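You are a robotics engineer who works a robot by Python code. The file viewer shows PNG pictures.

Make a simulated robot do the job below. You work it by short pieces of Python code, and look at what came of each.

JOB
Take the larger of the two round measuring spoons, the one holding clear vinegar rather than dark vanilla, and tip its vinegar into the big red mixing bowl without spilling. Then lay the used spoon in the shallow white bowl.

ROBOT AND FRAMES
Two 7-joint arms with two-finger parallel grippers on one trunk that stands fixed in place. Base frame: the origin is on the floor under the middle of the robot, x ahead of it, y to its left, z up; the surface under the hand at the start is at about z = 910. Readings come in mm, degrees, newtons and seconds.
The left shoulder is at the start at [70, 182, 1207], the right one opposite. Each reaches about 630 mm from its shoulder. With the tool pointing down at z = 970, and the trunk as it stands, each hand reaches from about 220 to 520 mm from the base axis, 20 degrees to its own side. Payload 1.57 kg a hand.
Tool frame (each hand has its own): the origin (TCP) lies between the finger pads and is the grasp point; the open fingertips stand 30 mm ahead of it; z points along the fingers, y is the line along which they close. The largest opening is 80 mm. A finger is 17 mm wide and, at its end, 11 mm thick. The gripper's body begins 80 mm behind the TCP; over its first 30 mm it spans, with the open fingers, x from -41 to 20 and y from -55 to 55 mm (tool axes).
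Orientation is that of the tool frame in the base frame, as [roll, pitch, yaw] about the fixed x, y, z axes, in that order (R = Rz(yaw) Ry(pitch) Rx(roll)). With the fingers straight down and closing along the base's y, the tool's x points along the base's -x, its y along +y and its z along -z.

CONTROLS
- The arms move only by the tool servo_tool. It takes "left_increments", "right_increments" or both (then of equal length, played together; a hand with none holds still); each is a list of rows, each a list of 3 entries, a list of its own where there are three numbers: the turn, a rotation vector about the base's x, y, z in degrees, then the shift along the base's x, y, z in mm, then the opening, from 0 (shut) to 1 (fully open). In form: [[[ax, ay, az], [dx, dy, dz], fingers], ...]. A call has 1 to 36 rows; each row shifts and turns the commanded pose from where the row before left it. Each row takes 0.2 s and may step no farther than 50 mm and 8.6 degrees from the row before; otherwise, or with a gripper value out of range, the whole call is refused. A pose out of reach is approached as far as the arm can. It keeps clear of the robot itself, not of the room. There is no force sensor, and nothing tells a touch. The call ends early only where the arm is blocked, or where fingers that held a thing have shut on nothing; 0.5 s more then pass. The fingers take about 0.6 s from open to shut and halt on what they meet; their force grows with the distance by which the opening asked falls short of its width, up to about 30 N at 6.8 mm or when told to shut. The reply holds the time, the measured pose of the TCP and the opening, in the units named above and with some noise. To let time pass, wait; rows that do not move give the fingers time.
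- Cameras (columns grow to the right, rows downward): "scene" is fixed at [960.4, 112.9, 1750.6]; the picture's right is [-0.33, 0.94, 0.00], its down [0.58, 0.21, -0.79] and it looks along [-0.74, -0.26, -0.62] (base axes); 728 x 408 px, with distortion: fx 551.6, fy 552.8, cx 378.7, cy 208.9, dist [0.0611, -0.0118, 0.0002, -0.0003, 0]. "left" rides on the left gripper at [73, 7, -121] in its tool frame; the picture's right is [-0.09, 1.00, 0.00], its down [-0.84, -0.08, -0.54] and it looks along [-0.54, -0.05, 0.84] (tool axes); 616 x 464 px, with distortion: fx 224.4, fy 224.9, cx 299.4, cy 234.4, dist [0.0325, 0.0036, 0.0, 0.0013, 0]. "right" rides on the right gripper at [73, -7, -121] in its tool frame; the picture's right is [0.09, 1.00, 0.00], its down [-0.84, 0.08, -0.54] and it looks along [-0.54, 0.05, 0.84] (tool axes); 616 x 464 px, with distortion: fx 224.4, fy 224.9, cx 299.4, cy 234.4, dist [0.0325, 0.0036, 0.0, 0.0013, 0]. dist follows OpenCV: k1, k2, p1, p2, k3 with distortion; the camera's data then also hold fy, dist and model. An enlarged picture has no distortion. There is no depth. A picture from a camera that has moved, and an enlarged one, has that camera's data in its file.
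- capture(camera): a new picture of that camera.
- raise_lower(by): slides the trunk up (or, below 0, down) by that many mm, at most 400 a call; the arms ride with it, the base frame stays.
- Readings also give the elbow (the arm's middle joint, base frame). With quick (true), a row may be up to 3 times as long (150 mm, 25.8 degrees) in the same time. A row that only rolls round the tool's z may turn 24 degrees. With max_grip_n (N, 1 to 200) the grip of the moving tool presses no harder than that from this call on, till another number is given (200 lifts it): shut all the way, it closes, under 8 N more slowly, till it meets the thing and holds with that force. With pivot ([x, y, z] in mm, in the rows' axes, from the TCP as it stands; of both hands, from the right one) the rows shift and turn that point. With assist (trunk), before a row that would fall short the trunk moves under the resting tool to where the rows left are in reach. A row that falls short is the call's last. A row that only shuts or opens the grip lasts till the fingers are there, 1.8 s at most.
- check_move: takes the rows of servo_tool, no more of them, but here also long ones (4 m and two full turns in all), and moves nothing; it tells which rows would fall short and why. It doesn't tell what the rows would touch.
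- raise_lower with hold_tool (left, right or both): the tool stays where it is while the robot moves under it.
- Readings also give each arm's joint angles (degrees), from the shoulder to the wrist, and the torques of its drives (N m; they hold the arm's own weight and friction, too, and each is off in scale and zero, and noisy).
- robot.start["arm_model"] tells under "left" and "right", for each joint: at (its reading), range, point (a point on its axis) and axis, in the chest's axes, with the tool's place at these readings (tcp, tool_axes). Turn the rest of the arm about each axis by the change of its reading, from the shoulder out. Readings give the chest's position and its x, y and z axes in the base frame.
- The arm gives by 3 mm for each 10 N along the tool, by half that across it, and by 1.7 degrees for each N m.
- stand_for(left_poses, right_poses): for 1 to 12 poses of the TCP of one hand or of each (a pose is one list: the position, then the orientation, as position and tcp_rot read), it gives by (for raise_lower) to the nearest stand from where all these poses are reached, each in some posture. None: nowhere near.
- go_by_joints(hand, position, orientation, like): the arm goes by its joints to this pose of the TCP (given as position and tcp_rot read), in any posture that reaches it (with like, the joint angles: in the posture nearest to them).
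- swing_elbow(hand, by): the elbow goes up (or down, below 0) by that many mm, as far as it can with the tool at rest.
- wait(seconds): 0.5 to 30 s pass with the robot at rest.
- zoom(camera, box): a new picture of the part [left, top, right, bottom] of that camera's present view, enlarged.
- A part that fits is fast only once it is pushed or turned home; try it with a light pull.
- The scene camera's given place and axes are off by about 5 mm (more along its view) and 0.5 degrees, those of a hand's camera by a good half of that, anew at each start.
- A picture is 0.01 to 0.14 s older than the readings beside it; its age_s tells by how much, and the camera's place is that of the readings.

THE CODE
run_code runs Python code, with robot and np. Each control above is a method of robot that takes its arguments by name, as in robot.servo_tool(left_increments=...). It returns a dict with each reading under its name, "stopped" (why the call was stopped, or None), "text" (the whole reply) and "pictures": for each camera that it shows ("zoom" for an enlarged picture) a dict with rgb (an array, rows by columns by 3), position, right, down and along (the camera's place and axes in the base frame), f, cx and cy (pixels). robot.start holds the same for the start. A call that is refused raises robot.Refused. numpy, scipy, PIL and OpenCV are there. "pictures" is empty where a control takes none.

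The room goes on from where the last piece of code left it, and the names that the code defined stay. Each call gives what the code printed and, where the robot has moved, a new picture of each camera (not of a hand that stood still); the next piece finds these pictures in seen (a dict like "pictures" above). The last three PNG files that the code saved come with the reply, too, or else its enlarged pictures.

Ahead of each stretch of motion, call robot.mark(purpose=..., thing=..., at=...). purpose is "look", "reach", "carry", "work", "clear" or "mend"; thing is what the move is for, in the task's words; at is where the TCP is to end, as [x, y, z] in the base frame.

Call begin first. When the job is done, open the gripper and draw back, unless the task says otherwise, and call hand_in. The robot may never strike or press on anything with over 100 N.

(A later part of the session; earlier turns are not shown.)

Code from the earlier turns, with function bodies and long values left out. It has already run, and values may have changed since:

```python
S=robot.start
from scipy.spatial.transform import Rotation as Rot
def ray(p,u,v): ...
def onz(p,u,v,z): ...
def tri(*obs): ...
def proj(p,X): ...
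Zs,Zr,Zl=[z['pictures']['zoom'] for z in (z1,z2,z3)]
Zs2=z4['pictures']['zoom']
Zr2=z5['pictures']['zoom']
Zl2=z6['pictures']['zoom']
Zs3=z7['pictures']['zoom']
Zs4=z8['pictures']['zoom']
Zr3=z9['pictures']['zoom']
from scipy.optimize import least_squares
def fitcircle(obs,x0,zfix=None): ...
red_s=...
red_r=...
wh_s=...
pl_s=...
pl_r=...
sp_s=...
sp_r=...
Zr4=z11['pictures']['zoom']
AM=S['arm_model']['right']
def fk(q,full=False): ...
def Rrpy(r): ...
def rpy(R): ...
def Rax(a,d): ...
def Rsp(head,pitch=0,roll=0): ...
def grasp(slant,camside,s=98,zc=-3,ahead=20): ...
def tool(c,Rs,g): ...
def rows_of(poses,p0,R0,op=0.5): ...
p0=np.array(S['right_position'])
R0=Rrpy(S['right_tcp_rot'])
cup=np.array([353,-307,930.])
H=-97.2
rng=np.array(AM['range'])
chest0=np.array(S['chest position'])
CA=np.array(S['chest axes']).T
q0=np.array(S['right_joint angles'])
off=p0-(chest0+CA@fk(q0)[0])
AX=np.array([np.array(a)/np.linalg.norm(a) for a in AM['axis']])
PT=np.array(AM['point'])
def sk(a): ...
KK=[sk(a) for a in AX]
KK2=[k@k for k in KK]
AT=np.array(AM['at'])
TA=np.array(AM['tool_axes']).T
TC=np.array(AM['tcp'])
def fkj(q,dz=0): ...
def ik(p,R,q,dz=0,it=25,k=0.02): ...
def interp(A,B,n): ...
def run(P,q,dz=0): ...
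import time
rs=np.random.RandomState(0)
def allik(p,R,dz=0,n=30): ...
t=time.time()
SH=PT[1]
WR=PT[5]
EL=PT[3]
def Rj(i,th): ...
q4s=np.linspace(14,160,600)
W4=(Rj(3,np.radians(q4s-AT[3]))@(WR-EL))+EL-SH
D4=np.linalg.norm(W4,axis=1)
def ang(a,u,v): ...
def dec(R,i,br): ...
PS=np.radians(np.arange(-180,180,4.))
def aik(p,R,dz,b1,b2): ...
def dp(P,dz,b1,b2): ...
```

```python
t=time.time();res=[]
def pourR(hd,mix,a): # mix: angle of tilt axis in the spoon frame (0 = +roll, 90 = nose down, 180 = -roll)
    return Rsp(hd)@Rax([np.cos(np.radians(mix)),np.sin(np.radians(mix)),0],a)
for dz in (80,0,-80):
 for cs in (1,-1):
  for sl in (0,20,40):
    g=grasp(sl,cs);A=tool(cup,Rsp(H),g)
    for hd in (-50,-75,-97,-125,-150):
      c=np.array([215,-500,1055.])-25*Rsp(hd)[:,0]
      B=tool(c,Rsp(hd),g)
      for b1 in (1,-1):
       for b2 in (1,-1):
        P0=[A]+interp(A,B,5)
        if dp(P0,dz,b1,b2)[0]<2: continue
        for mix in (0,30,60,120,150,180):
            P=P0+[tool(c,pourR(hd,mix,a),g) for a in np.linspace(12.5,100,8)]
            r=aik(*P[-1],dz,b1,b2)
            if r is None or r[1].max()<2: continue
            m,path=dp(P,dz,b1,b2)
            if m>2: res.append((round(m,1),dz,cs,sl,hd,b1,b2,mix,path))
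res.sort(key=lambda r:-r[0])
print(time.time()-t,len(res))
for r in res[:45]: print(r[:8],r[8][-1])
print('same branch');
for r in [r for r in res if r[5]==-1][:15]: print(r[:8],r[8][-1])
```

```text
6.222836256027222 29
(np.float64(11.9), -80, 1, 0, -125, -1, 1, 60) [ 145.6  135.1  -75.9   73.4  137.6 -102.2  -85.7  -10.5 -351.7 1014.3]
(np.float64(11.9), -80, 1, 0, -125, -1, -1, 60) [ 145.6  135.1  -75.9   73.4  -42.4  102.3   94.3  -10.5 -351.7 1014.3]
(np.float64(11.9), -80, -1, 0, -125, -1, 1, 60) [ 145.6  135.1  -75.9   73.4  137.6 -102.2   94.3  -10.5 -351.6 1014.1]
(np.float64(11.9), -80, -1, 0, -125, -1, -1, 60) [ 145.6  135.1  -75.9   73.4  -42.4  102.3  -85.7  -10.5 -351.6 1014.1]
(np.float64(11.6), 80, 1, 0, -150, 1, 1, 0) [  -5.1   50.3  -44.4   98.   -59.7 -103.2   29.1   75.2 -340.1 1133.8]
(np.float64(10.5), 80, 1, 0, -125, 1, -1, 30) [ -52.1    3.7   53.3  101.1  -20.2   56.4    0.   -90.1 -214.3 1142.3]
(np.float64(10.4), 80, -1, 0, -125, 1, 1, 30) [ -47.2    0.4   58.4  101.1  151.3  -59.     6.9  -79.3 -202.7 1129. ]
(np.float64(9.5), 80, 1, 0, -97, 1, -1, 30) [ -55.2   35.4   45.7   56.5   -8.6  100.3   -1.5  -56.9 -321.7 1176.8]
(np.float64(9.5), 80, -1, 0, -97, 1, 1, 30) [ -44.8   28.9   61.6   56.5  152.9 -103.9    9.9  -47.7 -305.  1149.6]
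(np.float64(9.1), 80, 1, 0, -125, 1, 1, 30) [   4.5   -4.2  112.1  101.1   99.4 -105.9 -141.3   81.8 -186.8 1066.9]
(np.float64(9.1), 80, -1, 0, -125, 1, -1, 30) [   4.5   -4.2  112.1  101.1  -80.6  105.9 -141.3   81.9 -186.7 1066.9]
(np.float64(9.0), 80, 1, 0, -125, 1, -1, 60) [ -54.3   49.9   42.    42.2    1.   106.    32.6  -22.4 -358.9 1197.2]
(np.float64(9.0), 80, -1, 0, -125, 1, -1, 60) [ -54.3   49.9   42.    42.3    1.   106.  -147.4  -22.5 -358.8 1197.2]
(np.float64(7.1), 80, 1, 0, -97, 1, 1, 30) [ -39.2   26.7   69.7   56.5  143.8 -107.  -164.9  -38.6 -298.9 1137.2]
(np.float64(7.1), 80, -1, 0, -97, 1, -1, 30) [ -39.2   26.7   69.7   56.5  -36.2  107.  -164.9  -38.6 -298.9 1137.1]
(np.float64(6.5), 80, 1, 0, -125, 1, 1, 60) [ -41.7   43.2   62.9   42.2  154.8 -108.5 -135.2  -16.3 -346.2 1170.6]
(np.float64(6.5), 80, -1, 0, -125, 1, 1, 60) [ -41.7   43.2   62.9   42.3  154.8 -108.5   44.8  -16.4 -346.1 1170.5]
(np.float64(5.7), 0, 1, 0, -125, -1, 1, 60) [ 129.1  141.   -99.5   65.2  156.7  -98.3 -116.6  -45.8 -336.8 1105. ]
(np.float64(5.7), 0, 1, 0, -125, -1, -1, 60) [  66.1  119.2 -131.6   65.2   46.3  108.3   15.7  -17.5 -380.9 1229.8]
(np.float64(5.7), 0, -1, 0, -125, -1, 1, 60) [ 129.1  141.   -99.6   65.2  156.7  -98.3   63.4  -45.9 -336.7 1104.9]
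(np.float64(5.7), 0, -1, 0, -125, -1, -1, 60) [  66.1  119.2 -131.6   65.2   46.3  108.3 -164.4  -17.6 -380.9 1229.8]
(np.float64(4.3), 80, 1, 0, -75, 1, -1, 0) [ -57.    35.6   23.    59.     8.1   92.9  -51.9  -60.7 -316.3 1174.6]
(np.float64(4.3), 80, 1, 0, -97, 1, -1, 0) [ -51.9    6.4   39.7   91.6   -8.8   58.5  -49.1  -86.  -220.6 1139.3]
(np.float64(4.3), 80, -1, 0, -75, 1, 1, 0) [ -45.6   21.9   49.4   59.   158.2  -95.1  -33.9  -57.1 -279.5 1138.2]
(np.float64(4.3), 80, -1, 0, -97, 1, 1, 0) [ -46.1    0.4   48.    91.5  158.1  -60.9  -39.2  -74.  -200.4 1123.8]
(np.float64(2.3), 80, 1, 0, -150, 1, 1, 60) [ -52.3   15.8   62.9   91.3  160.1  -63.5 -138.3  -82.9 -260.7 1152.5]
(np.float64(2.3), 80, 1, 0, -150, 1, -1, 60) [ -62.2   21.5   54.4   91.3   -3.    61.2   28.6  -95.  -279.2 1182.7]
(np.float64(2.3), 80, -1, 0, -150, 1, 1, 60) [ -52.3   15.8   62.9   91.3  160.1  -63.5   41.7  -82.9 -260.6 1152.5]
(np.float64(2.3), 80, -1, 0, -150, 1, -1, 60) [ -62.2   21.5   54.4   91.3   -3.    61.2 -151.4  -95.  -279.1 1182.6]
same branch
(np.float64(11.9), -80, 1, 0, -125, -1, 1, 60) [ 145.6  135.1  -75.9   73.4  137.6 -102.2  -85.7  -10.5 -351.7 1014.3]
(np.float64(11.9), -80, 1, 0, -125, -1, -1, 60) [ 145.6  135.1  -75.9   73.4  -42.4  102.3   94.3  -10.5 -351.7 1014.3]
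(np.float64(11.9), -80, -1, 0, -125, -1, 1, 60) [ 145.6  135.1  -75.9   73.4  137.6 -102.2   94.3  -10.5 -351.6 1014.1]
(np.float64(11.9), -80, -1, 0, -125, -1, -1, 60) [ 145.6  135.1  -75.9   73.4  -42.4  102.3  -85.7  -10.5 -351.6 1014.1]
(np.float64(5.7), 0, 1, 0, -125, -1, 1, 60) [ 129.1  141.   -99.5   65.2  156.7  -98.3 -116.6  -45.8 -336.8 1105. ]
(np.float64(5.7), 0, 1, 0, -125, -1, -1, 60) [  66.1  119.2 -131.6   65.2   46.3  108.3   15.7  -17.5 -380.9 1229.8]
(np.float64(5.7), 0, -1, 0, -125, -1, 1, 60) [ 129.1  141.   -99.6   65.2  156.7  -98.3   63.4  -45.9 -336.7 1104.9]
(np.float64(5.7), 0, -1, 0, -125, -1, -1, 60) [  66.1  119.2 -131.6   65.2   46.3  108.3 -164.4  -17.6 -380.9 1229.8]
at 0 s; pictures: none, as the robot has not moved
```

```python
t=time.time();res=[]
RB=np.array([215,-500,1022.])
for dz in (90,0,-100):
 for cs in (-1,):
  for sl in (-30,-15,0,15):
    g=grasp(sl,cs);A=tool(cup,Rsp(H),g)
    for hd in (20,-10,-40,-70,-97,-120,-140,-160,-180):
     for co in ((0,0),(17,-36),(40,0)):
      c=np.array([215+co[0],-500+co[1],1055.])
      P0=[tool(cup+(c-cup)*s,Rsp(H+(hd-H)*s),g) for s in np.linspace(0,1,8)]
      for b1 in (1,-1):
       for b2 in (1,-1):
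        first=None
        for mix in (0,20,40,60,120,140,160,180):
            r=aik(*tool(c,pourR(hd,mix,100),g),dz,b1,b2)
            if r is None or r[1].max()<8: continue
            if first is None: first=dp(P0,dz,b1,b2)[0]
            if first<8: break
            P=P0+[tool(c,pourR(hd,mix,a),g) for a in np.linspace(12.5,100,8)]
            m,path=dp(P,dz,b1,b2)
            if m>8: res.append((round(float(m),1),dz,cs,sl,hd,b1,b2,mix,co,int(np.abs(np.diff(path[:,:7],axis=0)).sum()),path))
res.sort(key=lambda r:-r[0])
print(time.time()-t,len(res))
for r in res[:45]: print(r[:10],r[-1][-1])
print('same branch');
for r in [r for r in res if r[5]==-1 and r[6]==-1][:25]: print(r[:10],r[-1][-1])
```

```text
, 730) [ -14.2   18.5   72.2   56.6  131.6  -85.8   -9.    30.3 -271.7 1100.3]
(29.1, 90, -1, -15, -160, 1, -1, 60, (0, 0), 760) [ -33.2   13.9   69.    72.3  -26.3   81.3 -142.5  -33.9 -254.8 1118.5]
(28.1, 90, -1, -15, -120, 1, 1, 20, (40, 0), 710) [ -23.8   10.7   66.6   74.1  134.9  -80.7   -0.9   -3.9 -242.9 1099.6]
(27.7, 0, -1, -30, -160, 1, -1, 60, (40, 0), 741) [ -30.5   24.8   63.6   78.   -14.2   76.1 -142.   -15.  -291.9 1037.4]
(27.4, 90, -1, -30, -160, 1, 1, 40, (0, 0), 760) [ -14.1    6.5   78.5   69.7  135.6  -87.6   11.7   25.1 -228.8 1087. ]
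(27.3, 0, -1, -30, -160, 1, 1, 60, (40, 0), 680) [  -8.2   18.7   84.2   78.   135.2  -87.7   58.4   46.7 -273.3 1008.2]
(27.0, 90, -1, -30, -140, 1, 1, 20, (0, 0), 705) [ -20.9    8.4   70.1   71.   135.7  -82.5   -8.5    4.2 -234.7 1094.3]
(26.8, 0, -1, -30, -180, 1, 1, 60, (17, -36), 783) [  -8.7   11.2   84.8   88.3  134.3  -69.7   49.1   43.2 -246.4  998.3]
(26.7, 90, -1, -15, -160, 1, 1, 60, (0, 0), 667) [ -22.    11.1   83.1   72.3  136.9  -88.3   47.6   -3.2 -246.2 1100.3]
(26.4, 90, -1, -30, -180, 1, 1, 60, (17, -36), 811) [  -6.2   16.4   82.9   55.   137.   -88.6   28.    53.6 -265.2 1093.9]
(26.0, 90, -1, -30, -160, 1, 1, 40, (17, -36), 742) [ -12.    18.1   74.5   55.1  138.   -87.8    7.7   37.1 -270.4 1098.3]
(25.6, 90, -1, -15, -140, 1, 1, 20, (17, -36), 838) [ -22.7    2.9   65.4   84.3  137.9  -58.8   -7.5   -2.1 -213.4 1092.1]
(25.4, 90, -1, -30, -180, 1, 1, 60, (40, 0), 816) [  -6.4    6.    77.2   69.9  138.2  -81.3   26.8   54.  -226.5 1082. ]
(25.3, 90, -1, -30, -180, 1, 1, 60, (0, 0), 812) [  -9.5    5.3   84.    69.5  138.4  -87.2   31.1   39.7 -224.4 1083.3]
(25.1, 90, -1, -30, -180, 1, -1, 60, (40, 0), 886) [   2.4    5.    89.8   69.9  -55.2   88.4 -146.9   82.1 -223.3 1080.7]
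(24.9, 90, -1, -15, -140, 1, 1, 40, (0, 0), 690) [ -25.9    9.8   76.4   73.2  138.4  -88.1   23.2  -14.8 -240.6 1103.4]
(24.8, 90, -1, -30, -140, 1, 1, 0, (17, -36), 834) [ -12.     3.2   68.6   79.8  122.   -54.6  -25.8   35.7 -215.1 1082.3]
(24.8, 90, -1, -30, -180, 1, -1, 60, (0, 0), 886) [  -7.3    5.1   87.2   69.5  -44.9   88.8 -147.2   46.6 -223.9 1082.2]
(24.5, 90, -1, -15, -120, 1, 1, 0, (17, -36), 842) [ -23.8    4.9   61.    79.8  138.   -56.8  -29.9   -4.3 -220.4 1094.1]
(24.5, 0, -1, -30, -160, 1, 1, 40, (40, 0), 788) [ -20.2    6.6   69.9   99.8  138.8  -60.6   25.     6.1 -228.2 1002.1]
(24.5, 0, -1, -30, -160, 1, -1, 40, (40, 0), 763) [  -8.8    3.5   79.8   99.8  -54.9   70.1 -145.7   43.8 -217.6  991.4]
(24.4, 90, -1, -30, -180, 1, 1, 40, (17, -36), 921) [  14.1    1.6  102.    75.7  106.5  -83.6   10.5  121.6 -210.2 1084. ]
(23.9, 90, -1, -30, -160, 1, 1, 20, (17, -36), 866) [  12.     1.1   99.5   77.5   99.   -81.8   -4.4  114.7 -208.5 1082.3]
(23.7, 90, -1, -15, -120, 1, 1, 20, (17, -36), 746) [ -24.7   21.    68.4   57.5  138.9  -88.3   -3.6   -1.7 -279.8 1114.2]
(23.3, 90, -1, -15, -140, 1, 1, 40, (17, -36), 745) [ -21.9   20.5   75.4   59.4  137.5  -89.5   21.2    4.6 -279.1 1111.3]
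(23.3, 0, -1, -30, -180, 1, -1, 60, (40, 0), 845) [ -22.9    7.1   66.5   99.9  -26.4   53.9 -147.7   -2.2 -229.4 1005.2]
(23.2, 0, -1, -30, -180, 1, -1, 60, (0, 0), 781) [ -29.3    5.1   70.7   99.5  -21.    59.1 -147.1  -26.3 -222.7 1014.4]
(22.9, 0, -1, -30, -160, 1, 1, 40, (17, -36), 779) [ -19.7   13.9   76.    88.   140.2  -68.1   26.7    8.3 -255.5 1009.5]
(22.8, 0, -1, -30, -160, 1, -1, 40, (17, -36), 738) [ -14.3   12.8   80.7   88.   -46.9   72.1 -148.9   25.  -252.  1003.6]
(22.8, 0, -1, -30, -160, 1, -1, 60, (17, -36), 751) [ -37.7   36.8   58.    60.1    0.6   85.8 -147.9  -17.7 -328.3 1069.5]
(22.7, 90, -1, -30, -180, 1, -1, 60, (17, -36), 845) [  -2.5   16.2   89.1   55.   -50.1   91.4 -149.3   64.3 -264.5 1092.9]
(22.1, 90, -1, -30, -120, 1, 1, 0, (0, 0), 746) [ -29.8   11.8   59.    73.1  140.2  -72.   -29.7  -21.3 -245.5 1108.1]
(21.8, 90, -1, 0, -120, 1, 1, 20, (17, -36), 803) [ -31.4    4.3   67.2   86.3  138.4  -63.5    1.9  -32.5 -219.2 1107. ]
(21.7, 0, -1, -30, -160, 1, 1, 60, (17, -36), 692) [ -14.1   29.9   83.9   60.1  142.3  -93.    53.3   31.7 -310.4 1032.8]
(21.1, 0, -1, -30, -160, 1, 1, 20, (17, -36), 881) [ -12.3    1.2   73.4  105.5  116.   -48.3   13.3   32.9 -208.   991.8]
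(20.9, 0, -1, -30, -160, 1, 1, 40, (0, 0), 744) [ -23.8    4.2   76.7   99.3  141.7  -67.3   27.2   -9.7 -219.9 1006.2]
(20.9, 0, -1, -30, -160, 1, 1, 60, (0, 0), 645) [ -15.8   18.5   87.5   76.5  142.1  -91.    58.7   19.4 -272.6 1013.4]
(20.9, 0, -1, -30, -160, 1, -1, 40, (0, 0), 723) [ -21.     3.6   79.2   99.3  -41.8   69.3 -150.2   -0.6 -217.8 1002.3]
(20.9, 0, -1, -30, -160, 1, -1, 60, (0, 0), 726) [ -45.    26.6   59.6   76.5    1.7   81.4 -150.1  -51.  -297.3 1066. ]
(20.9, -100, -1, -30, -140, -1, -1, 60, (40, 0), 637) [ 103.9  123.8 -118.4   68.3   34.9   93.7 -147.   -27.  -374.5 1070.5]
(20.6, 90, -1, -30, -180, 1, 1, 20, (17, -36), 1012) [  39.9   -1.3  123.    84.    78.8  -82.8  -18.4  204.  -195.8 1120.8]
same branch
(20.9, -100, -1, -30, -140, -1, -1, 60, (40, 0), 637) [ 103.9  123.8 -118.4   68.3   34.9   93.7 -147.   -27.  -374.5 1070.5]
(19.0, -100, -1, -30, -180, -1, -1, 120, (40, 0), 630) [ 151.   112.3 -126.9   28.6    7.    91.5  -60.4   52.3 -391.  1041.6]
(18.3, -100, -1, -30, -180, -1, -1, 120, (0, 0), 606) [ 144.9  115.7 -111.6   27.3   -1.    96.7  -55.1   35.9 -388.  1039.4]
(16.0, -100, -1, -15, -140, -1, -1, 60, (17, -36), 694) [  75.   125.  -111.7   62.3   47.    97.9 -146.1  -34.2 -372.9 1126.1]
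(15.6, -100, -1, -30, -120, -1, -1, 40, (40, 0), 629) [ 116.8  126.6 -115.1   66.2   14.1   95.4 -155.7  -24.6 -369.6 1046.2]
(15.5, -100, -1, -30, -140, -1, -1, 60, (0, 0), 641) [ 102.3  129.4 -116.2   66.8   33.4   99.3 -143.   -45.4 -363.7 1070.1]
(14.5, -100, -1, -15, -120, -1, -1, 40, (17, -36), 680) [  97.7  132.3 -106.2   67.6   18.9   90.2 -155.4  -56.6 -358.  1082.2]
(14.1, -100, -1, -30, -120, -1, -1, 40, (0, 0), 646) [ 119.6  132.9 -108.4   64.7    7.9  100.8 -148.1  -39.5 -356.6 1034. ]
(13.8, -100, -1, 0, -97, -1, -1, 40, (40, 0), 579) [  94.6  126.6  -97.5   59.1    8.9  101.  -142.9  -39.3 -370.6 1094.2]
(13.8, -100, -1, 0, -120, -1, -1, 60, (40, 0), 563) [  83.7  121.6  -94.2   51.7   17.7  101.2 -123.6  -22.5 -379.8 1115. ]
(13.8, -100, -1, 0, -140, -1, -1, 60, (17, -36), 664) [ 149.6  133.2  -71.2   76.9  -55.3   92.3  -81.6   -1.3 -355.8  994.1]
(12.5, -100, -1, -30, -140, -1, -1, 60, (17, -36), 667) [ 135.6  121.5 -111.2   41.6    6.2  102.4 -123.3   11.  -379.2 1031.5]
(12.5, -100, -1, -15, -97, -1, -1, 20, (17, -36), 624) [ 123.8  134.5  -98.7   63.7  -12.6   96.2 -157.5  -39.4 -353.5 1026.9]
(11.2, -100, -1, -15, -140, -1, -1, 60, (40, 0), 722) [  62.4  129.7 -108.    83.1   53.1   92.5 -159.5  -39.9 -363.7 1157. ]
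(10.5, 0, -1, -15, -120, -1, -1, 40, (17, -36), 674) [ 127.   130.3 -127.8   46.5    4.3  102.1 -161.5  -21.1 -360.1 1118.2]
(10.5, 0, -1, -15, -140, -1, -1, 60, (0, 0), 656) [ 100.8  130.1 -135.7   63.9   32.6   99.6 -157.9  -50.7 -359.3 1166.1]
(10.5, 0, -1, -15, -140, -1, -1, 60, (17, -36), 697) [ 123.   124.1 -135.4   40.5   20.2  103.2 -143.6  -10.5 -371.7 1133. ]
(10.5, 0, -1, -15, -140, -1, -1, 60, (40, 0), 674) [ 103.5  126.5 -135.4   67.7   32.8   91.9 -159.7  -37.6 -367.1 1163.2]
(10.3, -100, -1, -30, -160, -1, -1, 60, (17, -36), 835) [ 102.8  135.7 -114.4   82.6   36.9   75.2 -159.8  -63.9 -349.2 1065.6]
(10.2, 0, -1, -30, -160, -1, -1, 60, (17, -36), 663) [ 130.5  135.9 -135.4   60.1   21.9   88.2 -160.1  -27.9 -345.3 1099.1]
(8.7, -100, -1, -15, -120, -1, -1, 40, (40, 0), 695) [  92.4  137.7 -106.5   87.    22.6   79.1 -163.3  -74.  -345.1 1093.6]
(8.5, -100, -1, 0, -140, -1, -1, 60, (0, 0), 552) [ 159.1  138.5  -65.8   90.8  -59.9   98.5  -70.    10.9 -342.2  969.3]
(8.4, -100, -1, -15, -70, -1, -1, 0, (40, 0), 630) [ 148.4  138.6  -95.    71.   -38.5  105.1 -162.8   -3.7 -343.3  978.1]
(8.3, -100, -1, -30, -140, -1, -1, 40, (17, -36), 793) [ 115.   138.7 -109.7   81.1   12.9   74.4 -163.4  -60.3 -342.  1035.5]
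at 0 s; pictures: none, as the robot has not moved
```

```python
shb=SH+chest0+off
WB=np.array([481,-442,935.])
print(D4.max())
for sl in (-10,0,10,20):
    for hw in (-35,-60,-80,-100,-120):
        o=[]
        for rw in (0,10,20,30):
            p,R=tool(WB,Rsp(hw,19,rw),grasp(sl,-1));w=p-210*R[:,2];o.append(round(np.linalg.norm(w-shb)))
        print(sl,hw,o,round(w[2]))
Mi=np.diag([1,-1,1.])
pl0=np.array(S['left_position']);Rl0=Rrpy(S['left_tcp_rot'])
def chk(P,side='r'):
    if side=='r': r=robot.check_move(right_increments=rows_of(P,p0,R0))
    else: r=robot.check_move(left_increments=rows_of([(Mi@p,Mi@R@Mi) for p,R in P],pl0,Rl0))
    return r['text']
def plan(dz,cs,sl,hd,mix,co,zc=1055,amax=100):
    g=grasp(sl,cs);c=np.array([215+co[0],-500+co[1],zc])
    P=[tool(cup+[0,0,80],Rsp(H),g),tool(cup,Rsp(H),g),tool(cup+[0,0,120],Rsp(H),g),tool(c,Rsp(hd),g)]+[tool(c,pourR(hd,mix,a),g) for a in np.linspace(amax/5,amax,5)]
    return [(p-[0,0,dz],R) for p,R in P]
t=time.time()
print(chk(plan(-100,-1,0,-97,40,(40,0))));print(time.time()-t)
print(chk(plan(90,-1,0,-120,20,(17,-36)),'l'));print(time.time()-t)
```

```text
422.38833957864523
-10 -35 [504, 503, 503, 505] 1137
-10 -60 [502, 485, 470, 457] 1137
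-10 -80 [498, 471, 444, 421] 1137
-10 -100 [493, 458, 424, 393] 1137
-10 -120 [487, 449, 412, 379] 1137
0 -35 [466, 465, 465, 467] 1153
0 -60 [468, 450, 433, 419] 1153
0 -80 [472, 443, 414, 389] 1153
0 -100 [478, 441, 405, 373] 1153
0 -120 [484, 445, 408, 374] 1153
10 -35 [427, 426, 426, 428] 1163
10 -60 [434, 415, 397, 381] 1163
10 -80 [447, 417, 387, 360] 1163
10 -100 [465, 428, 392, 358] 1163
10 -120 [485, 447, 410, 377] 1163
20 -35 [387, 386, 386, 388] 1167
20 -60 [400, 380, 361, 345] 1167
20 -80 [425, 393, 363, 336] 1167
20 -100 [456, 420, 384, 352] 1167
20 -120 [490, 454, 419, 389] 1167
every row is in reach
0.28141212463378906
left hand would fall short: row 8, 9 (row 8: joint 2, 7 at its end (1 is at the shoulder); short by 9.0 mm and 13.0 degrees; another posture of the arm reaches the last pose; with assist the robot looks for a place from which the rows are in reach)
1.393845796585083
at 0 s; pictures: scene
```

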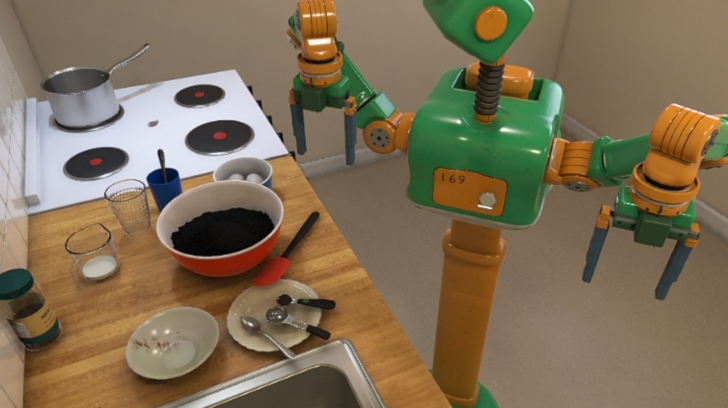

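```python
def short(t):
    return 'OK' if t.startswith('every') else t.split('short: ')[1].split('; another')[0].split('; with assist')[0].replace(' (1 is at the shoulder)','')[:110]
t=time.time()
for dz in (-60,-100,-140):
  for sl in (0,8):
    for hd,mix in ((-85,25),(-97,30),(-97,45),(-110,45),(-120,55)):
        P=plan(dz,-1,sl,hd,mix,(35,-10),zc=1035,amax=105)
        print(dz,sl,hd,mix,short(chk(P)))
print(time.time()-t)
```

```text
-60 0 -85 25 OK
-60 0 -97 30 OK
-60 0 -97 45 row 9 (row 9: joint 6 at its end; short by 18.0 mm and 14.0 degrees; no clear posture reaches the last pose fr
-60 0 -110 45 OK
-60 0 -120 55 OK
-60 8 -85 25 OK
-60 8 -97 30 row 9 (row 9: joint 1, 2 at its end; short by 6.0 mm and 7.0 degrees
-60 8 -97 45 OK
-60 8 -110 45 OK
-60 8 -120 55 OK
-100 0 -85 25 OK
-100 0 -97 30 OK
-100 0 -97 45 row 9 (row 9: joint 6 at its end; short by 18.0 mm and 14.0 degrees; no clear posture reaches the last pose fr
-100 0 -110 45 OK
-100 0 -120 55 OK
-100 8 -85 25 OK
-100 8 -97 30 OK
-100 8 -97 45 OK
-100 8 -110 45 OK
-100 8 -120 55 OK
-140 0 -85 25 OK
-140 0 -97 30 OK
-140 0 -97 45 row 9 (row 9: joint 6 at its end; short by 17.0 mm and 14.0 degrees; no clear posture reaches the last pose fr
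-140 0 -110 45 OK
-140 0 -120 55 OK
-140 8 -85 25 OK
-140 8 -97 30 OK
-140 8 -97 45 OK
-140 8 -110 45 OK
-140 8 -120 55 OK
15.925004243850708
at 0 s; pictures: scene
```

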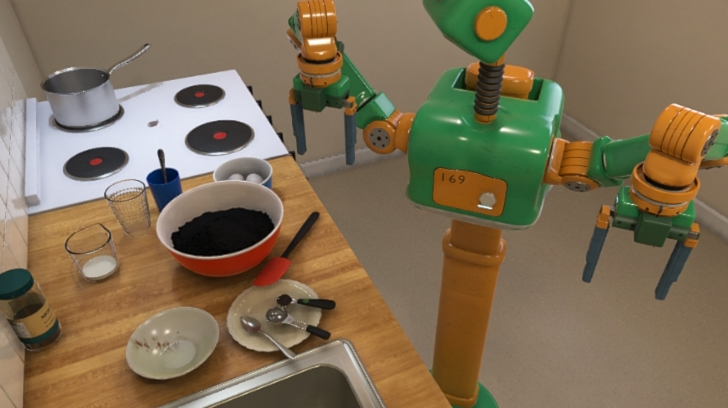

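```python
def box(xr,yr,zr,n=6):
    return np.array(np.meshgrid(np.linspace(*xr,n),np.linspace(*yr,n),np.linspace(*zr,2*n))).reshape(3,-1).T
HAND=np.vstack([box((-10,10),(-25,25),(-80,30)),box((-41,20),(-55,55),(-110,-80)),box((-50,95),(-60,60),(-160,-110)),box((-50,50),(-50,50),(-255,-160))])
def rimclear(p,R):
    X=HAND@R.T+p
    r=np.hypot(X[:,0]-RB[0],X[:,1]-RB[1])
    return np.hypot(r-128,X[:,2]-RB[2]).min().round(0),X[:,2].min().round(0)
for sl in (8,12):
  g=grasp(sl,-1)
  for hd,mix in ((-90,32),(-100,40),(-110,48),(-120,55)):
    dz=-110;c=np.array([250,-510,1035.])
    P=plan(0,-1,sl,hd,mix,(35,-10),zc=1035,amax=105)
    cl=[rimclear(*tool(c,pourR(hd,mix,a),g))[0] for a in (0,20,40,60,80,90,100,105)]
    P+=[tool(c+[0,0,15],pourR(hd,mix,50),g),tool(c+[30,0,30],pourR(hd,mix,10),g),tool(WB+[-30,10,110],Rsp(-60,12,15),g),tool(WB,Rsp(-60,19,15),g)]
    print(sl,hd,mix,np.array(cl),short(chk([(p-[0,0,dz],R) for p,R in P])))
    p,R=P[8];print('    tcp',p,'wrist',p-210*R[:,2])
```

```text
8 -90 32 [14. 30. 39. 50. 21.  2.  2.  1.] OK
    tcp [ 179.2 -453.4 1082.2] wrist [  -7.7 -541.  1043.4]
8 -100 40 [ 9. 28. 43. 59. 33. 10.  4.  2.] OK
    tcp [ 182.8 -459.6 1093.2] wrist [  -6.5 -543.1 1057.5]
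8 -110 48 [ 3. 27. 48. 68. 46. 23.  1.  2.] OK
    tcp [ 186.9 -467.2 1103. ] wrist [  -4.6 -546.9 1070.2]
8 -120 55 [ 2. 27. 52. 74. 57. 34. 10.  3.] OK
    tcp [ 191.5 -473.5 1110.4] wrist [  -3.3 -545.8 1079.7]
12 -90 32 [15. 29. 39. 50. 26.  3.  1.  1.] OK
    tcp [ 178.6 -452.4 1083. ] wrist [ -14.3 -529.3 1052.2]
12 -100 40 [ 9. 29. 42. 58. 39. 16.  2.  1.] OK
    tcp [ 182.3 -458.7 1094.1] wrist [ -12.5 -532.6 1068.1]
12 -110 48 [ 4. 27. 47. 68. 53. 29.  6.  4.] OK
    tcp [ 186.4 -466.4 1104. ] wrist [  -9.9 -537.7 1082.2]
12 -120 55 [ 2. 27. 52. 74. 64. 41. 17.  5.] OK
    tcp [ 191.1 -472.8 1111.5] wrist [  -7.7 -537.9 1092.9]
at 0 s; pictures: scene
```

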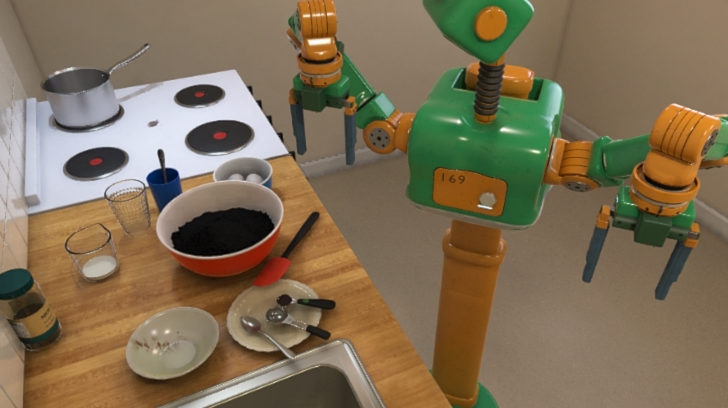

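```python
def pose(r): return np.array(r['right_position'],float),Rrpy(r['right_tcp_rot'])
def ss(n): 
    s=np.linspace(0,1,n+1)[1:];return s*s*(3-2*s)
def lerp(A,B,s):
    rv=Rot.from_matrix(B[1]@A[1].T).as_rotvec()
    return A[0]+(B[0]-A[0])*s,Rot.from_rotvec(rv*s).as_matrix()@A[1]
def show(r):
    print('stopped',r['stopped'],'t',r['clock'])
    for k in ('right_position','right_tcp_rot','right_opening','right_joint angles','right_joint torques','right_elbow','chest position'): print(' ',k,r.get(k))
SL=12;g=grasp(SL,-1)
Gp=tool(cup,Rsp(H),g)
pre=(Gp[0]-60*Gp[1][:,2],Gp[1])
robot.mark(purpose='reach',thing='larger measuring spoon with vinegar',at=Gp[0].round(0).tolist())
r=robot.raise_lower(by=-120);show(r)
Zr5=robot.zoom(camera='right',box=[225,165,345,255])['pictures']['zoom']
Cr1=robot.capture(camera='right')['pictures']['right']
A=pose(r);sv=ss(19)
rows=rows_of([lerp(A,pre,s) for s in sv],*A,op=1-0.5*sv)
print(max(np.linalg.norm(x[0]) for x in rows),robot.check_move(right_increments=rows)['text'])
r=robot.servo_tool(right_increments=rows);show(r);print(pre[0],rpy(pre[1]))
```

```text
stopped None t 2.0
  right_position [224.8, -239.6, 1136.3]
  right_tcp_rot [-179.9, -0.1, 179.9]
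  right_opening 80.2
  right_joint angles [7.1, 135.0, 34.8, 99.0, -33.2, 112.7, -146.5]
  right_joint torques [1.71, 2.01, 1.28, -1.92, -0.1, 0.01, -0.01]
  right_elbow [71.4, -329.8, 1252.3]
  chest position [0.8, -0.5, 1086.1]
7.702263697822613 every row is in reach
stopped None t 6.9
  right_position [365.9, -192.9, 1005.6]
  right_tcp_rot [179.7, 12.2, 82.9]
  right_opening 40.1
  right_joint angles [-46.8, 146.6, 59.6, 91.9, -62.5, 96.2, -35.4]
  right_joint torques [5.43, 0.2, 2.16, -1.3, -0.1, 0.14, 0.02]
  right_elbow [217.6, -286.0, 1209.0]
  chest position [1.9, 0.0, 1087.7]
[ 367.4 -193.3 1005.3] [-180.    12.    82.8]
at 7 s; pictures: scene, right, left, 064_zoom.png
```

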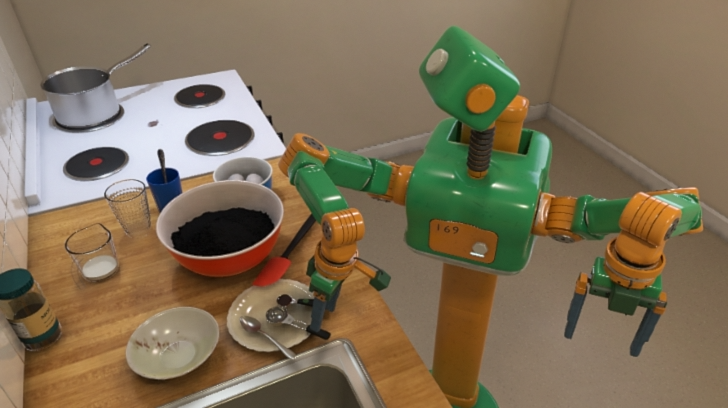

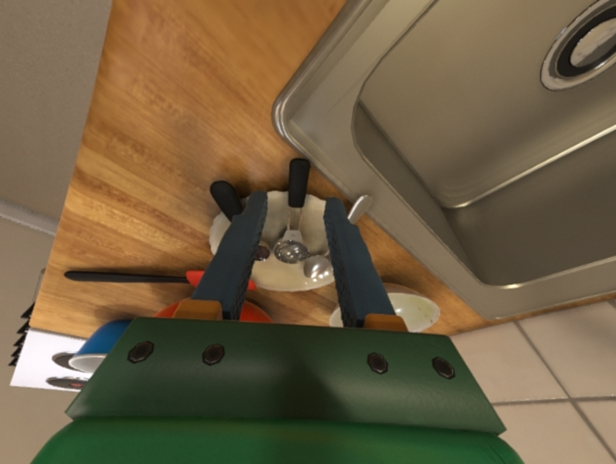

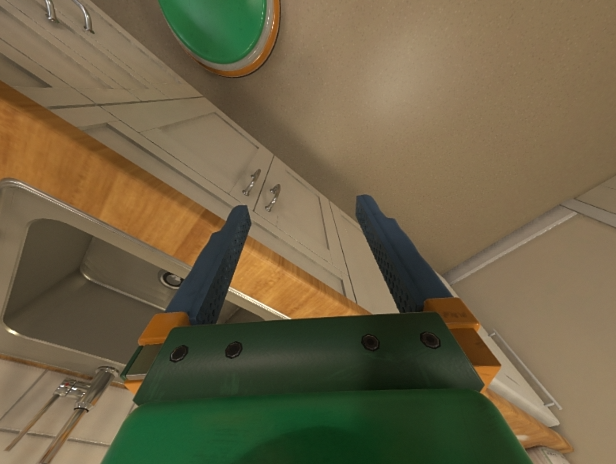

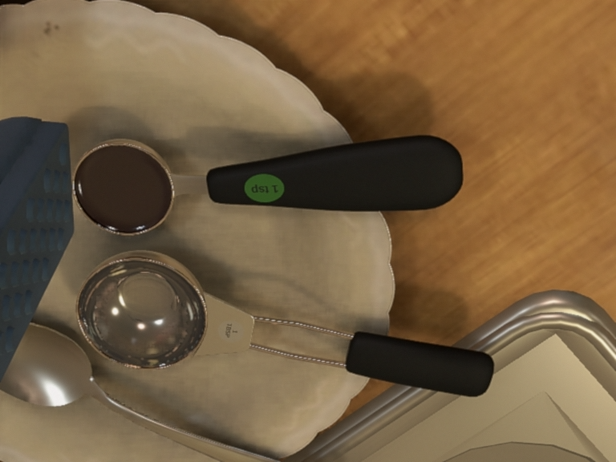

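```python
rpre=r
Cr2=seen['right'];Cl2=seen['left']
Zr6=robot.zoom(camera='right',box=[215,148,375,268])['pictures']['zoom']
Zs5=robot.zoom(camera='scene',box=[258,285,338,345])['pictures']['zoom']
Zr7=robot.zoom(camera='right',box=[246,148,350,226])['pictures']['zoom']
for Z in (Zr5,Zr6,Zs5,Zr7): print({a:(np.round(b,4).tolist()) for a,b in Z.items() if a!='rgb'})
```

```text
{'position': [152.2, -246.8, 1257.4], 'right': [-0.0915, 0.9958, 0.0007], 'down': [0.8379, 0.0766, 0.5405], 'along': [0.5381, 0.0501, -0.8414], 'f': 1154.3, 'cx': 381.8, 'cy': 355.6, 'age_s': 0.037}
{'position': [371.1, -94.8, 1108.0], 'right': [0.9994, -0.032, -0.0149], 'down': [-0.0121, -0.7065, 0.7076], 'along': [-0.0331, -0.7069, -0.7065], 'f': 867.9, 'cx': 325.1, 'cy': 332.1, 'age_s': 0.037}
{'position': [960.4, 112.9, 1750.6], 'right': [-0.3337, 0.9427, 0.0], 'down': [0.5804, 0.2055, -0.788], 'along': [-0.7428, -0.263, -0.6157], 'f': 3781.2, 'cx': 914.9, 'cy': -518.4, 'age_s': 0.11}
{'position': [371.1, -94.8, 1108.0], 'right': [0.9994, -0.032, -0.0149], 'down': [-0.0121, -0.7065, 0.7076], 'along': [-0.0331, -0.7069, -0.7065], 'f': 1331.0, 'cx': 316.6, 'cy': 510.2, 'age_s': 0.037}
at 7 s; pictures: 069_zoom.png, 070_zoom.png, 071_zoom.png
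```

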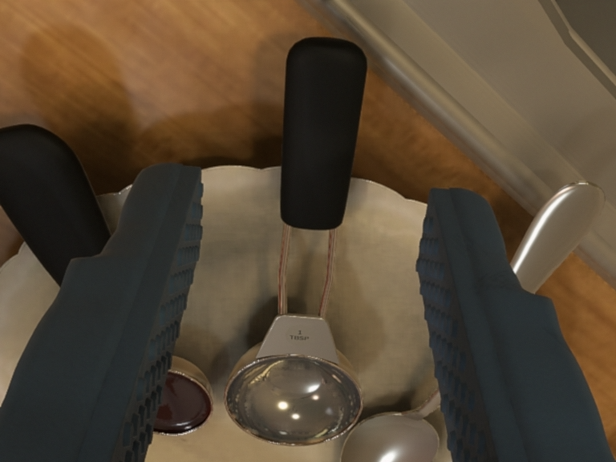

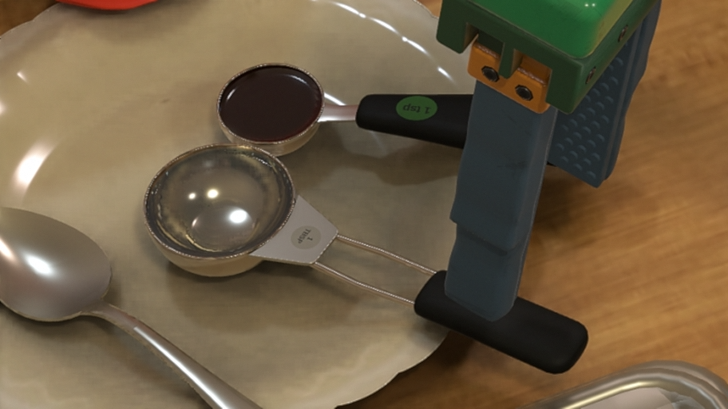

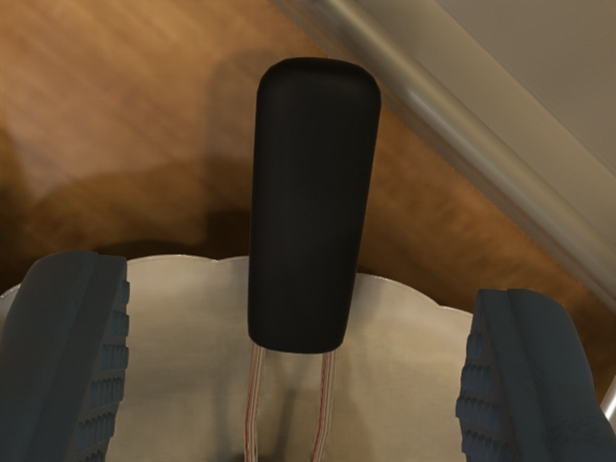

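```python
feat={
'A':[('s',Zs2,333,197),('r',Zr2,262,228),('r',Zr5,254,315),('r',Zr6,277,316),('l',Zl2,114,181)],
'B':[('s',Zs2,303,235),('r',Zr2,256,272),('r',Zr5,249,351),('r',Zr6,326,319),('l',Zl2,149,237)],
'C':[('s',Zs2,284,152),('r',Zr2,205,197),('r',Zr5,205,291),('r',Zr6,256,357),('l',Zl2,22,159)],
'D':[('s',Zs2,229,223),('r',Zr2,189,277),('r',Zr5,193,355),('r',Zr6,339,363),('l',Zl2,85,257)],
'L':[('s',Zs2,293,204),('r',Zr2,235,246),('r',Zr5,232,331),('r',Zr6,299,335),('l',Zl2,100,212)],
'E':[('s',Zs2,449,246),('r',Zr2,378,253),('r',Zr5,352,336)],
'F':[('s',Zs2,423,283),('r',Zr2,371,290),('r',Zr5,347,365)],
'G':[('s',Zs2,427,47),('r',Zr2,277,65),('r',Zr5,264,188),('l',Zl,39,126)],
}
def corr(p,e):
    M=np.stack([p['right'],p['down'],p['along']],1);M2=M@Rot.from_rotvec(np.radians(e[3:])).as_matrix()
    q=dict(p);q['position']=p['position']+M@e[:3];q['right'],q['down'],q['along']=M2.T;return q
pp,Rp=pose(rpre)
names=list(feat)
def resid(x):
    E={'s':x[:6],'r':x[6:12],'l':x[12:18]};xt=x[18];out=[]
    out+=list(x[:6]/[4,4,7,.4,.4,.4])+list(x[6:12]/[2.5,2.5,3,.25,.25,.25])+list(x[12:18]/[2.5,2.5,3,.25,.25,.25])+[(xt-7)/1.5]
    for i,n in enumerate(names):
        X=x[19+3*i:22+3*i]
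        for c,p,u,v in feat[n]: out+=list((proj(corr(p,E[c]),X)[0]-[u,v])/(2 if c=='s' else 3))
    for y,uv in ((-20,(125,257)),(20,(478,290))):
        out+=list((proj(corr(Zr7,E['r']),pp+Rp@[xt,y,30])[0]-uv)/4)
    out+=list((proj(corr(Zs5,E['s']),pp+Rp@[0,30,29])[0]-[471,309])/8)
    return np.array(out)
x0=np.r_[np.zeros(18),7,np.concatenate([tri(*[o[1:] for o in feat[n]])[0] for n in names])]
sol=least_squares(resid,x0);x=sol.x
np.set_printoptions(precision=2)
print(x[:6],x[6:12],x[12:18],x[18],'rms',np.sqrt((sol.fun**2).mean()),sol.fun[-6:])
EC={'s':x[:6],'r':x[6:12],'l':x[12:18]}
F={n:x[19+3*i:22+3*i] for i,n in enumerate(names)}
for n in names: print(n,F[n],x0[19+3*names.index(n):][:3])
cs_=lambda p:corr(p,EC['s']);cr_=lambda p:corr(p,EC['r']);cl_=lambda p:corr(p,EC['l'])
sp6=[(224,402),(235,374),(262,358),(295,354),(330,361),(354,380),(363,404),(350,430),(322,443),(290,446),(258,438),(233,421)]
sp5=[(77,310),(86,280),(110,261),(140,256),(175,264),(200,287),(207,315),(198,345),(172,364),(140,368),(108,358),(85,337)]
print(fitcircle([(cs_(Zs2),sp_s),(cr_(Zr2),sp_r),(cr_(Zr6),sp6),(cr_(Zr5),sp5)],[350,-310,930,20]))
print('plate',fitcircle([(cs_(Zs),pl_s),(cr_(Zr),pl_r),(cr_(Zr6),[(230,166),(370,181),(110,193)])],[350,-320,920,90]))
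print('red',fitcircle([(cs_(Zs3),red_s),(cr_(Zr3),red_r)],[300,-450,1020,120]))
print('white',fitcircle([(cs_(Zs4),wh_s),(cr_(Zr4),[(116,225),(135,165),(185,128),(230,118),(440,205),(470,270),(465,330),(420,378),(350,398)])],[500,-400,950,80]))
print('gripctr',tri((cs_(Zs2),528,304),(cr_(Zr2),459,289),(cr_(Zr5),420,364),(cr_(Zr7),310,220),(cl_(Zl2),370,218)))
```

```text
[ 1.71  0.27 -1.08 -0.22  0.18 -0.15] [ 1.91  1.87  7.03  0.08 -0.03 -0.04] [-0.74 -0.78 -1.71  0.1  -0.14  0.05] 7.98694208869898 rms 0.4846174097464411 [ 1.65  0.38 -1.47 -0.38  0.46 -1.23]
A [ 351.45 -268.07  930.02] [ 350.8 -270.9  928.4]
B [ 364.8  -269.05  930.75] [ 364.4 -271.9  929. ]
C [ 343.88 -284.23  931.04] [ 343.1 -287.2  929.2]
D [ 367.71 -286.96  931.37] [ 367.5 -290.4  929.4]
L [ 357.45 -275.17  931.2 ] [ 356.9 -278.   929.5]
E [ 356.17 -235.91  930.61] [ 353.5 -239.3  933.2]
F [ 367.8  -236.95  930.35] [ 365.2 -240.3  933. ]
G [ 304.57 -265.95  933.34] [ 303.9 -269.4  931.9]
(array([ 353.6, -303.9,  931.5,   21.2]), array([ 0. ,  0.9,  0.9,  0.3, -0.2, -0.3,  0.1,  0.3,  0.5,  0.1, -0.7, -0.6,  0. , -1.3, -1.2, -0.6,  0.3,  0.3, -0.3, -0.4, -0.7, -0.1,  0.1,  0.6, -0.3, -0.3,  0.2,  0.4,  0.8,  0.2,  0.4,  0.9,
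        0.6,  0.4, -0.1, -0.2, -0.3, -0.4, -0.1,  0.2,  1. ,  0.8, -0.4, -0.8, -0.8, -0.5, -0.1,  0.2]))
plate (array([ 345.4, -313.5,  923.5,   90.6]), array([-0.2, -0.7,  0.5,  1.8, -0. , -0.6, -0.2, -0.1, -0.2,  0.6,  0.3,  0.3,  0.4,  0.2, -0.4,  0.5, -0.8,  0.6, -0.7, -0.7,  1.2, -0.3, -0.4,  0.5, -0.2, -0.3, -0.4, -0.1,  0.3, -0.8]))
red (array([ 219. , -494.1, 1019.6,  128.6]), array([-1.6, -0.4, -0.1,  1.1,  1.1,  0.2,  0.6,  0.5,  1. ,  1.6,  1.8,  2.1, -0.2, -1.7, -0.4,  0.4,  1. ,  0.4, -0.2,  0.2, -0.2, -1. , -1.3, -0. , -2. , -1.5, -1.4]))
white (array([ 482.9, -436.8,  952.7,   78.2]), array([-0.2, -0.1, -0.2,  0.8,  0.9, -0.1, -0.2, -0.2, -0. ,  0.4,  1. ,  0.8, -0.3, -0.5, -0.3,  0.2,  0.1, -0.5, -0.5, -0.7,  0.1, -0.1, -0.3]))
gripctr (array([ 365.3, -212.3,  930.3]), [0.2, 0.3, 0.3, 0.3, 0.1])
at 7 s; pictures: none, as the robot has not moved
```

```python
cup=np.array([353.5,-304.5,931.]);H=-97.3
RB=np.array([218,-496,1020.]);WB=np.array([483,-438,934.])
g=grasp(SL,-1,s=98,zc=-1.2,ahead=21)
Gp=tool(cup,Rsp(H),g);print(Gp[0],'tip',Gp[0]+30*Gp[1][:,2])
A=pose(rpre)
ok=[]
for hd,mix,zc in ((-110,48,1055),(-120,55,1050),(-125,60,1045)):
    c=np.array([250,-508,zc])
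    P=[Gp,tool(cup+[0,0,120],Rsp(H),g),tool([250,-508,1060],Rsp(hd),g)]+[tool(c,pourR(hd,mix,a),g) for a in (20,40,60,80,100)]
    cl=[rimclear(*tool(c,pourR(hd,mix,a),g))[0] for a in (0,20,40,60,80,90,100)]
    P+=[tool(c+[0,0,15],pourR(hd,mix,50),g),tool(c+[30,0,30],pourR(hd,mix,10),g),tool(WB+[-30,10,110],Rsp(-55,12,8),g),tool(WB,Rsp(-55,19,8),g)]
    t_=short(robot.check_move(right_increments=rows_of(P,*A))['text']);ok.append(t_=='OK')
    print(hd,mix,np.array(cl),t_)
if any(ok):
    sv=ss(8)
    r=robot.servo_tool(right_increments=rows_of([lerp(A,Gp,s) for s in sv],*A,op=0.5-0.15*np.linspace(0,1,9)[1:]));show(r)
    Zr8=robot.zoom(camera='right',box=[215,160,375,320])['pictures']['zoom']
    Zs6=robot.zoom(camera='scene',box=[258,285,348,350])['pictures']['zoom']
```

```text
[ 366.51 -202.96  950.34] tip [ 365.71 -209.15  921.  ]
-110 48 [24. 50. 71. 90. 75. 52. 28.] row 2, 12 (row 2: joint 2, 6 at its end; short by 7.0 mm and 0.0 degrees; the last pose is in reach with the t
-120 55 [18. 46. 71. 92. 82. 58. 35.] row 2, 12 (row 2: joint 2, 6 at its end; short by 7.0 mm and 0.0 degrees; the last pose is in reach with the t
-125 60 [13. 43. 70. 92. 85. 61. 37.] row 2, 12 (row 2: joint 2, 6 at its end; short by 7.0 mm and 0.0 degrees; the last pose is in reach with the t
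at 7 s; pictures: scene
```

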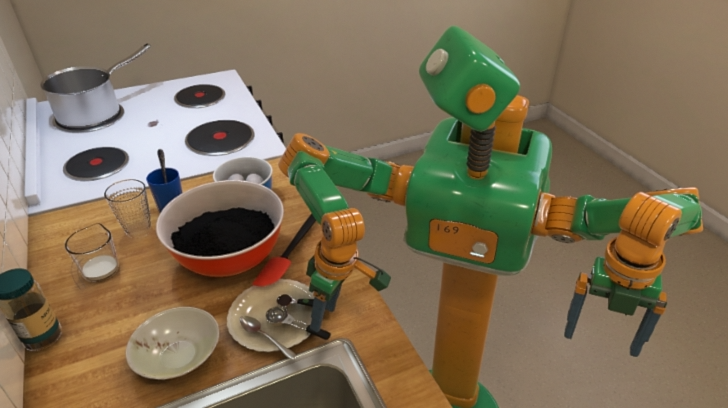

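```python
np.set_printoptions(precision=1)
from scipy.interpolate import BSpline
def bez(C,s):
    C=np.array(C,float)
    while len(C)>1: C=C[:-1]*(1-s)+C[1:]*s
    return C[0]
hd,mix=-120,55
cP=np.array([250,-508,1058.])
CC=[np.r_[cup,H],np.r_[cup+[0,0,75],H],[358,-335,1065,-106],[330,-420,1072,-118],np.r_[cP,hd]]
def sp(s): b=bez(CC,s);return b[:3],Rsp(b[3])
for s in np.linspace(0,1,11):
    c_,R_=sp(s);p,R=tool(c_,R_,g)
    print(round(s,1),c_,'r',round(np.hypot(*(c_-RB)[:2])),'cupclr',round(np.hypot(np.hypot(*(c_-RB)[:2])-128,c_[2]-1020)-21),rimclear(p,R)[0],[round(aik(p,R,dz,-1,-1)[1].max(),1) for dz in (-120,-90,-60)])
c=np.array([250,-508,1050.])
P=[Gp]+[tool(*sp(s),g) for s in np.linspace(.1,1,10)]+[tool(c,pourR(hd,mix,a),g) for a in (20,40,60,80,100)]
for hw,rw in ((-55,16),(-70,18),(-45,12)):
    P2=P+[tool(c+[0,0,15],pourR(hd,mix,50),g),tool(c+[30,0,30],pourR(hd,mix,10),g),tool(WB+[-30,10,110],Rsp(hw,12,rw),g),tool(WB,Rsp(hw,16,rw),g)]
    p,R=P2[-1];print(np.linalg.norm(p-210*R[:,2]-shb+[0,0,120]))
    print(hw,rw,robot.check_move(right_increments=rows_of(P2,*A))['text'])
m,path=dp(P,-120,-1,-1);print(m);print(path)
```

```text
0.0 [ 353.5 -304.5  931. ] r 235 cupclr 118 164.0 [np.float64(6.1), np.float64(5.2), np.float64(3.6)]
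0.1 [ 353.6 -306.4  959.9] r 233 cupclr 100 169.0 [np.float64(6.3), np.float64(6.3), np.float64(5.4)]
0.2 [ 353.4 -312.5  986.1] r 228 cupclr 85 174.0 [np.float64(6.3), np.float64(7.1), np.float64(7.0)]
0.3 [ 352.1 -323.  1009. ] r 219 cupclr 71 165.0 [np.float64(5.5), np.float64(7.9), np.float64(8.6)]
0.4 [ 348.8 -338.  1028.1] r 205 cupclr 57 151.0 [np.float64(4.4), np.float64(7.7), np.float64(9.4)]
0.5 [ 342.8 -357.5 1043.2] r 186 cupclr 42 134.0 [np.float64(3.7), np.float64(8.0), np.float64(10.8)]
0.6 [ 333.5 -381.3 1054. ] r 163 cupclr 28 113.0 [np.float64(3.6), np.float64(8.6), np.float64(11.6)]
0.7 [ 320.2 -409.  1060.7] r 134 cupclr 20 88.0 [np.float64(4.8), np.float64(9.5), np.float64(12.8)]
0.8 [ 302.2 -439.8 1063.3] r 101 cupclr 30 60.0 [np.float64(6.8), np.float64(10.5), np.float64(15.4)]
0.9 [ 279.  -473.2 1062.2] r 65 cupclr 55 35.0 [np.float64(8.3), np.float64(13.6), np.float64(16.8)]
1.0 [ 250. -508. 1058.] r 34 cupclr 80 26.0 [np.float64(11.2), np.float64(15.6), np.float64(19.6)]
397.59468192792633
-55 16 every row is in reach
388.1995922393969
-70 18 every row is in reach
408.64559331918423
-45 12 every row is in reach
3.6489203391291767
[[ -57.2  140.9   62.6   98.6  -72.1   91.9  -30.7  231.1 -304.4 1176.5]
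 [ -56.5  140.7   68.1   95.   -71.1   98.9  -32.2  229.  -304.4 1180.1]
 [ -56.3  140.8   73.1   90.   -71.1  105.5  -33.9  228.1 -303.6 1182.5]
 [ -53.   141.5   72.2   84.3  -69.7  108.9  -36.9  223.7 -301.4 1191.8]
 [ -47.2  142.6   65.5   78.6  -66.5  109.4  -41.3  215.2 -298.5 1206. ]
 [ -42.   143.3   58.    73.3  -63.7  109.6  -46.   206.1 -297.4 1217. ]
 [ -37.2  143.4   49.5   69.   -61.1  109.3  -50.9  196.2 -298.8 1225.3]
 [ -32.3  142.8   39.8   66.   -58.7  108.3  -56.   184.7 -302.7 1231.6]
 [ -26.9  141.8   28.8   64.7  -56.2  106.4  -61.5  170.6 -308.7 1236.5]
 [ -20.   142.7   12.4   65.   -50.7  101.6  -69.1  153.2 -310.6 1245. ]
 [ -13.2  142.2   -1.4   66.7  -48.1   97.6  -76.4  133.5 -316.5 1248.8]
 [   6.3  143.2  -19.9   73.5  -33.6   85.9  -84.5   74.5 -319.  1258. ]
 [  24.9  142.3  -34.8   76.3  -22.5   80.5  -93.7   19.6 -325.8 1243.6]
 [  40.9  142.4  -51.7   77.2   -8.7   77.8 -105.9  -23.4 -329.4 1217.8]
 [  49.7  143.1  -71.9   76.3   12.3   79.9 -123.6  -46.5 -330.3 1196.1]
 [  47.4  138.8  -95.7   73.7   41.6   93.  -145.1  -39.4 -342.7 1185.6]]
at 7 s; pictures: scene
```

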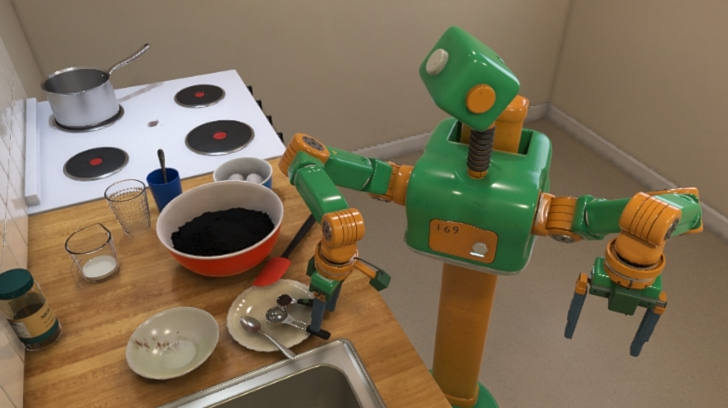

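```python
sv=ss(8)
Acmd=(pre[0]*0.5+A[0]*0.5,pre[1])
r=robot.servo_tool(right_increments=rows_of([lerp(Acmd,Gp,s) for s in sv],*Acmd,op=[.5,.5,.45,.45,.40,.40,.35,.35]));show(r);print(Gp[0],rpy(Gp[1]))
Zr8=robot.zoom(camera='right',box=[215,160,375,320])['pictures']['zoom']
Zs6=robot.zoom(camera='scene',box=[258,285,348,350])['pictures']['zoom']
```

```text
stopped None t 8.7
  right_position [366.4, -204.5, 952.7]
  right_tcp_rot [-179.9, 12.5, 83.0]
  right_opening 28.4
  right_joint angles [-53.0, 143.1, 56.7, 98.2, -69.0, 88.7, -32.5]
  right_joint torques [4.89, 0.9, 2.34, -1.46, -0.1, 0.1, -0.03]
  right_elbow [227.9, -299.0, 1186.0]
  chest position [1.3, -0.3, 1085.4]
[ 366.5 -203.   950.3] [-180.    12.    82.7]
at 9 s; pictures: scene, right, 081_zoom.png, 082_zoom.png
```

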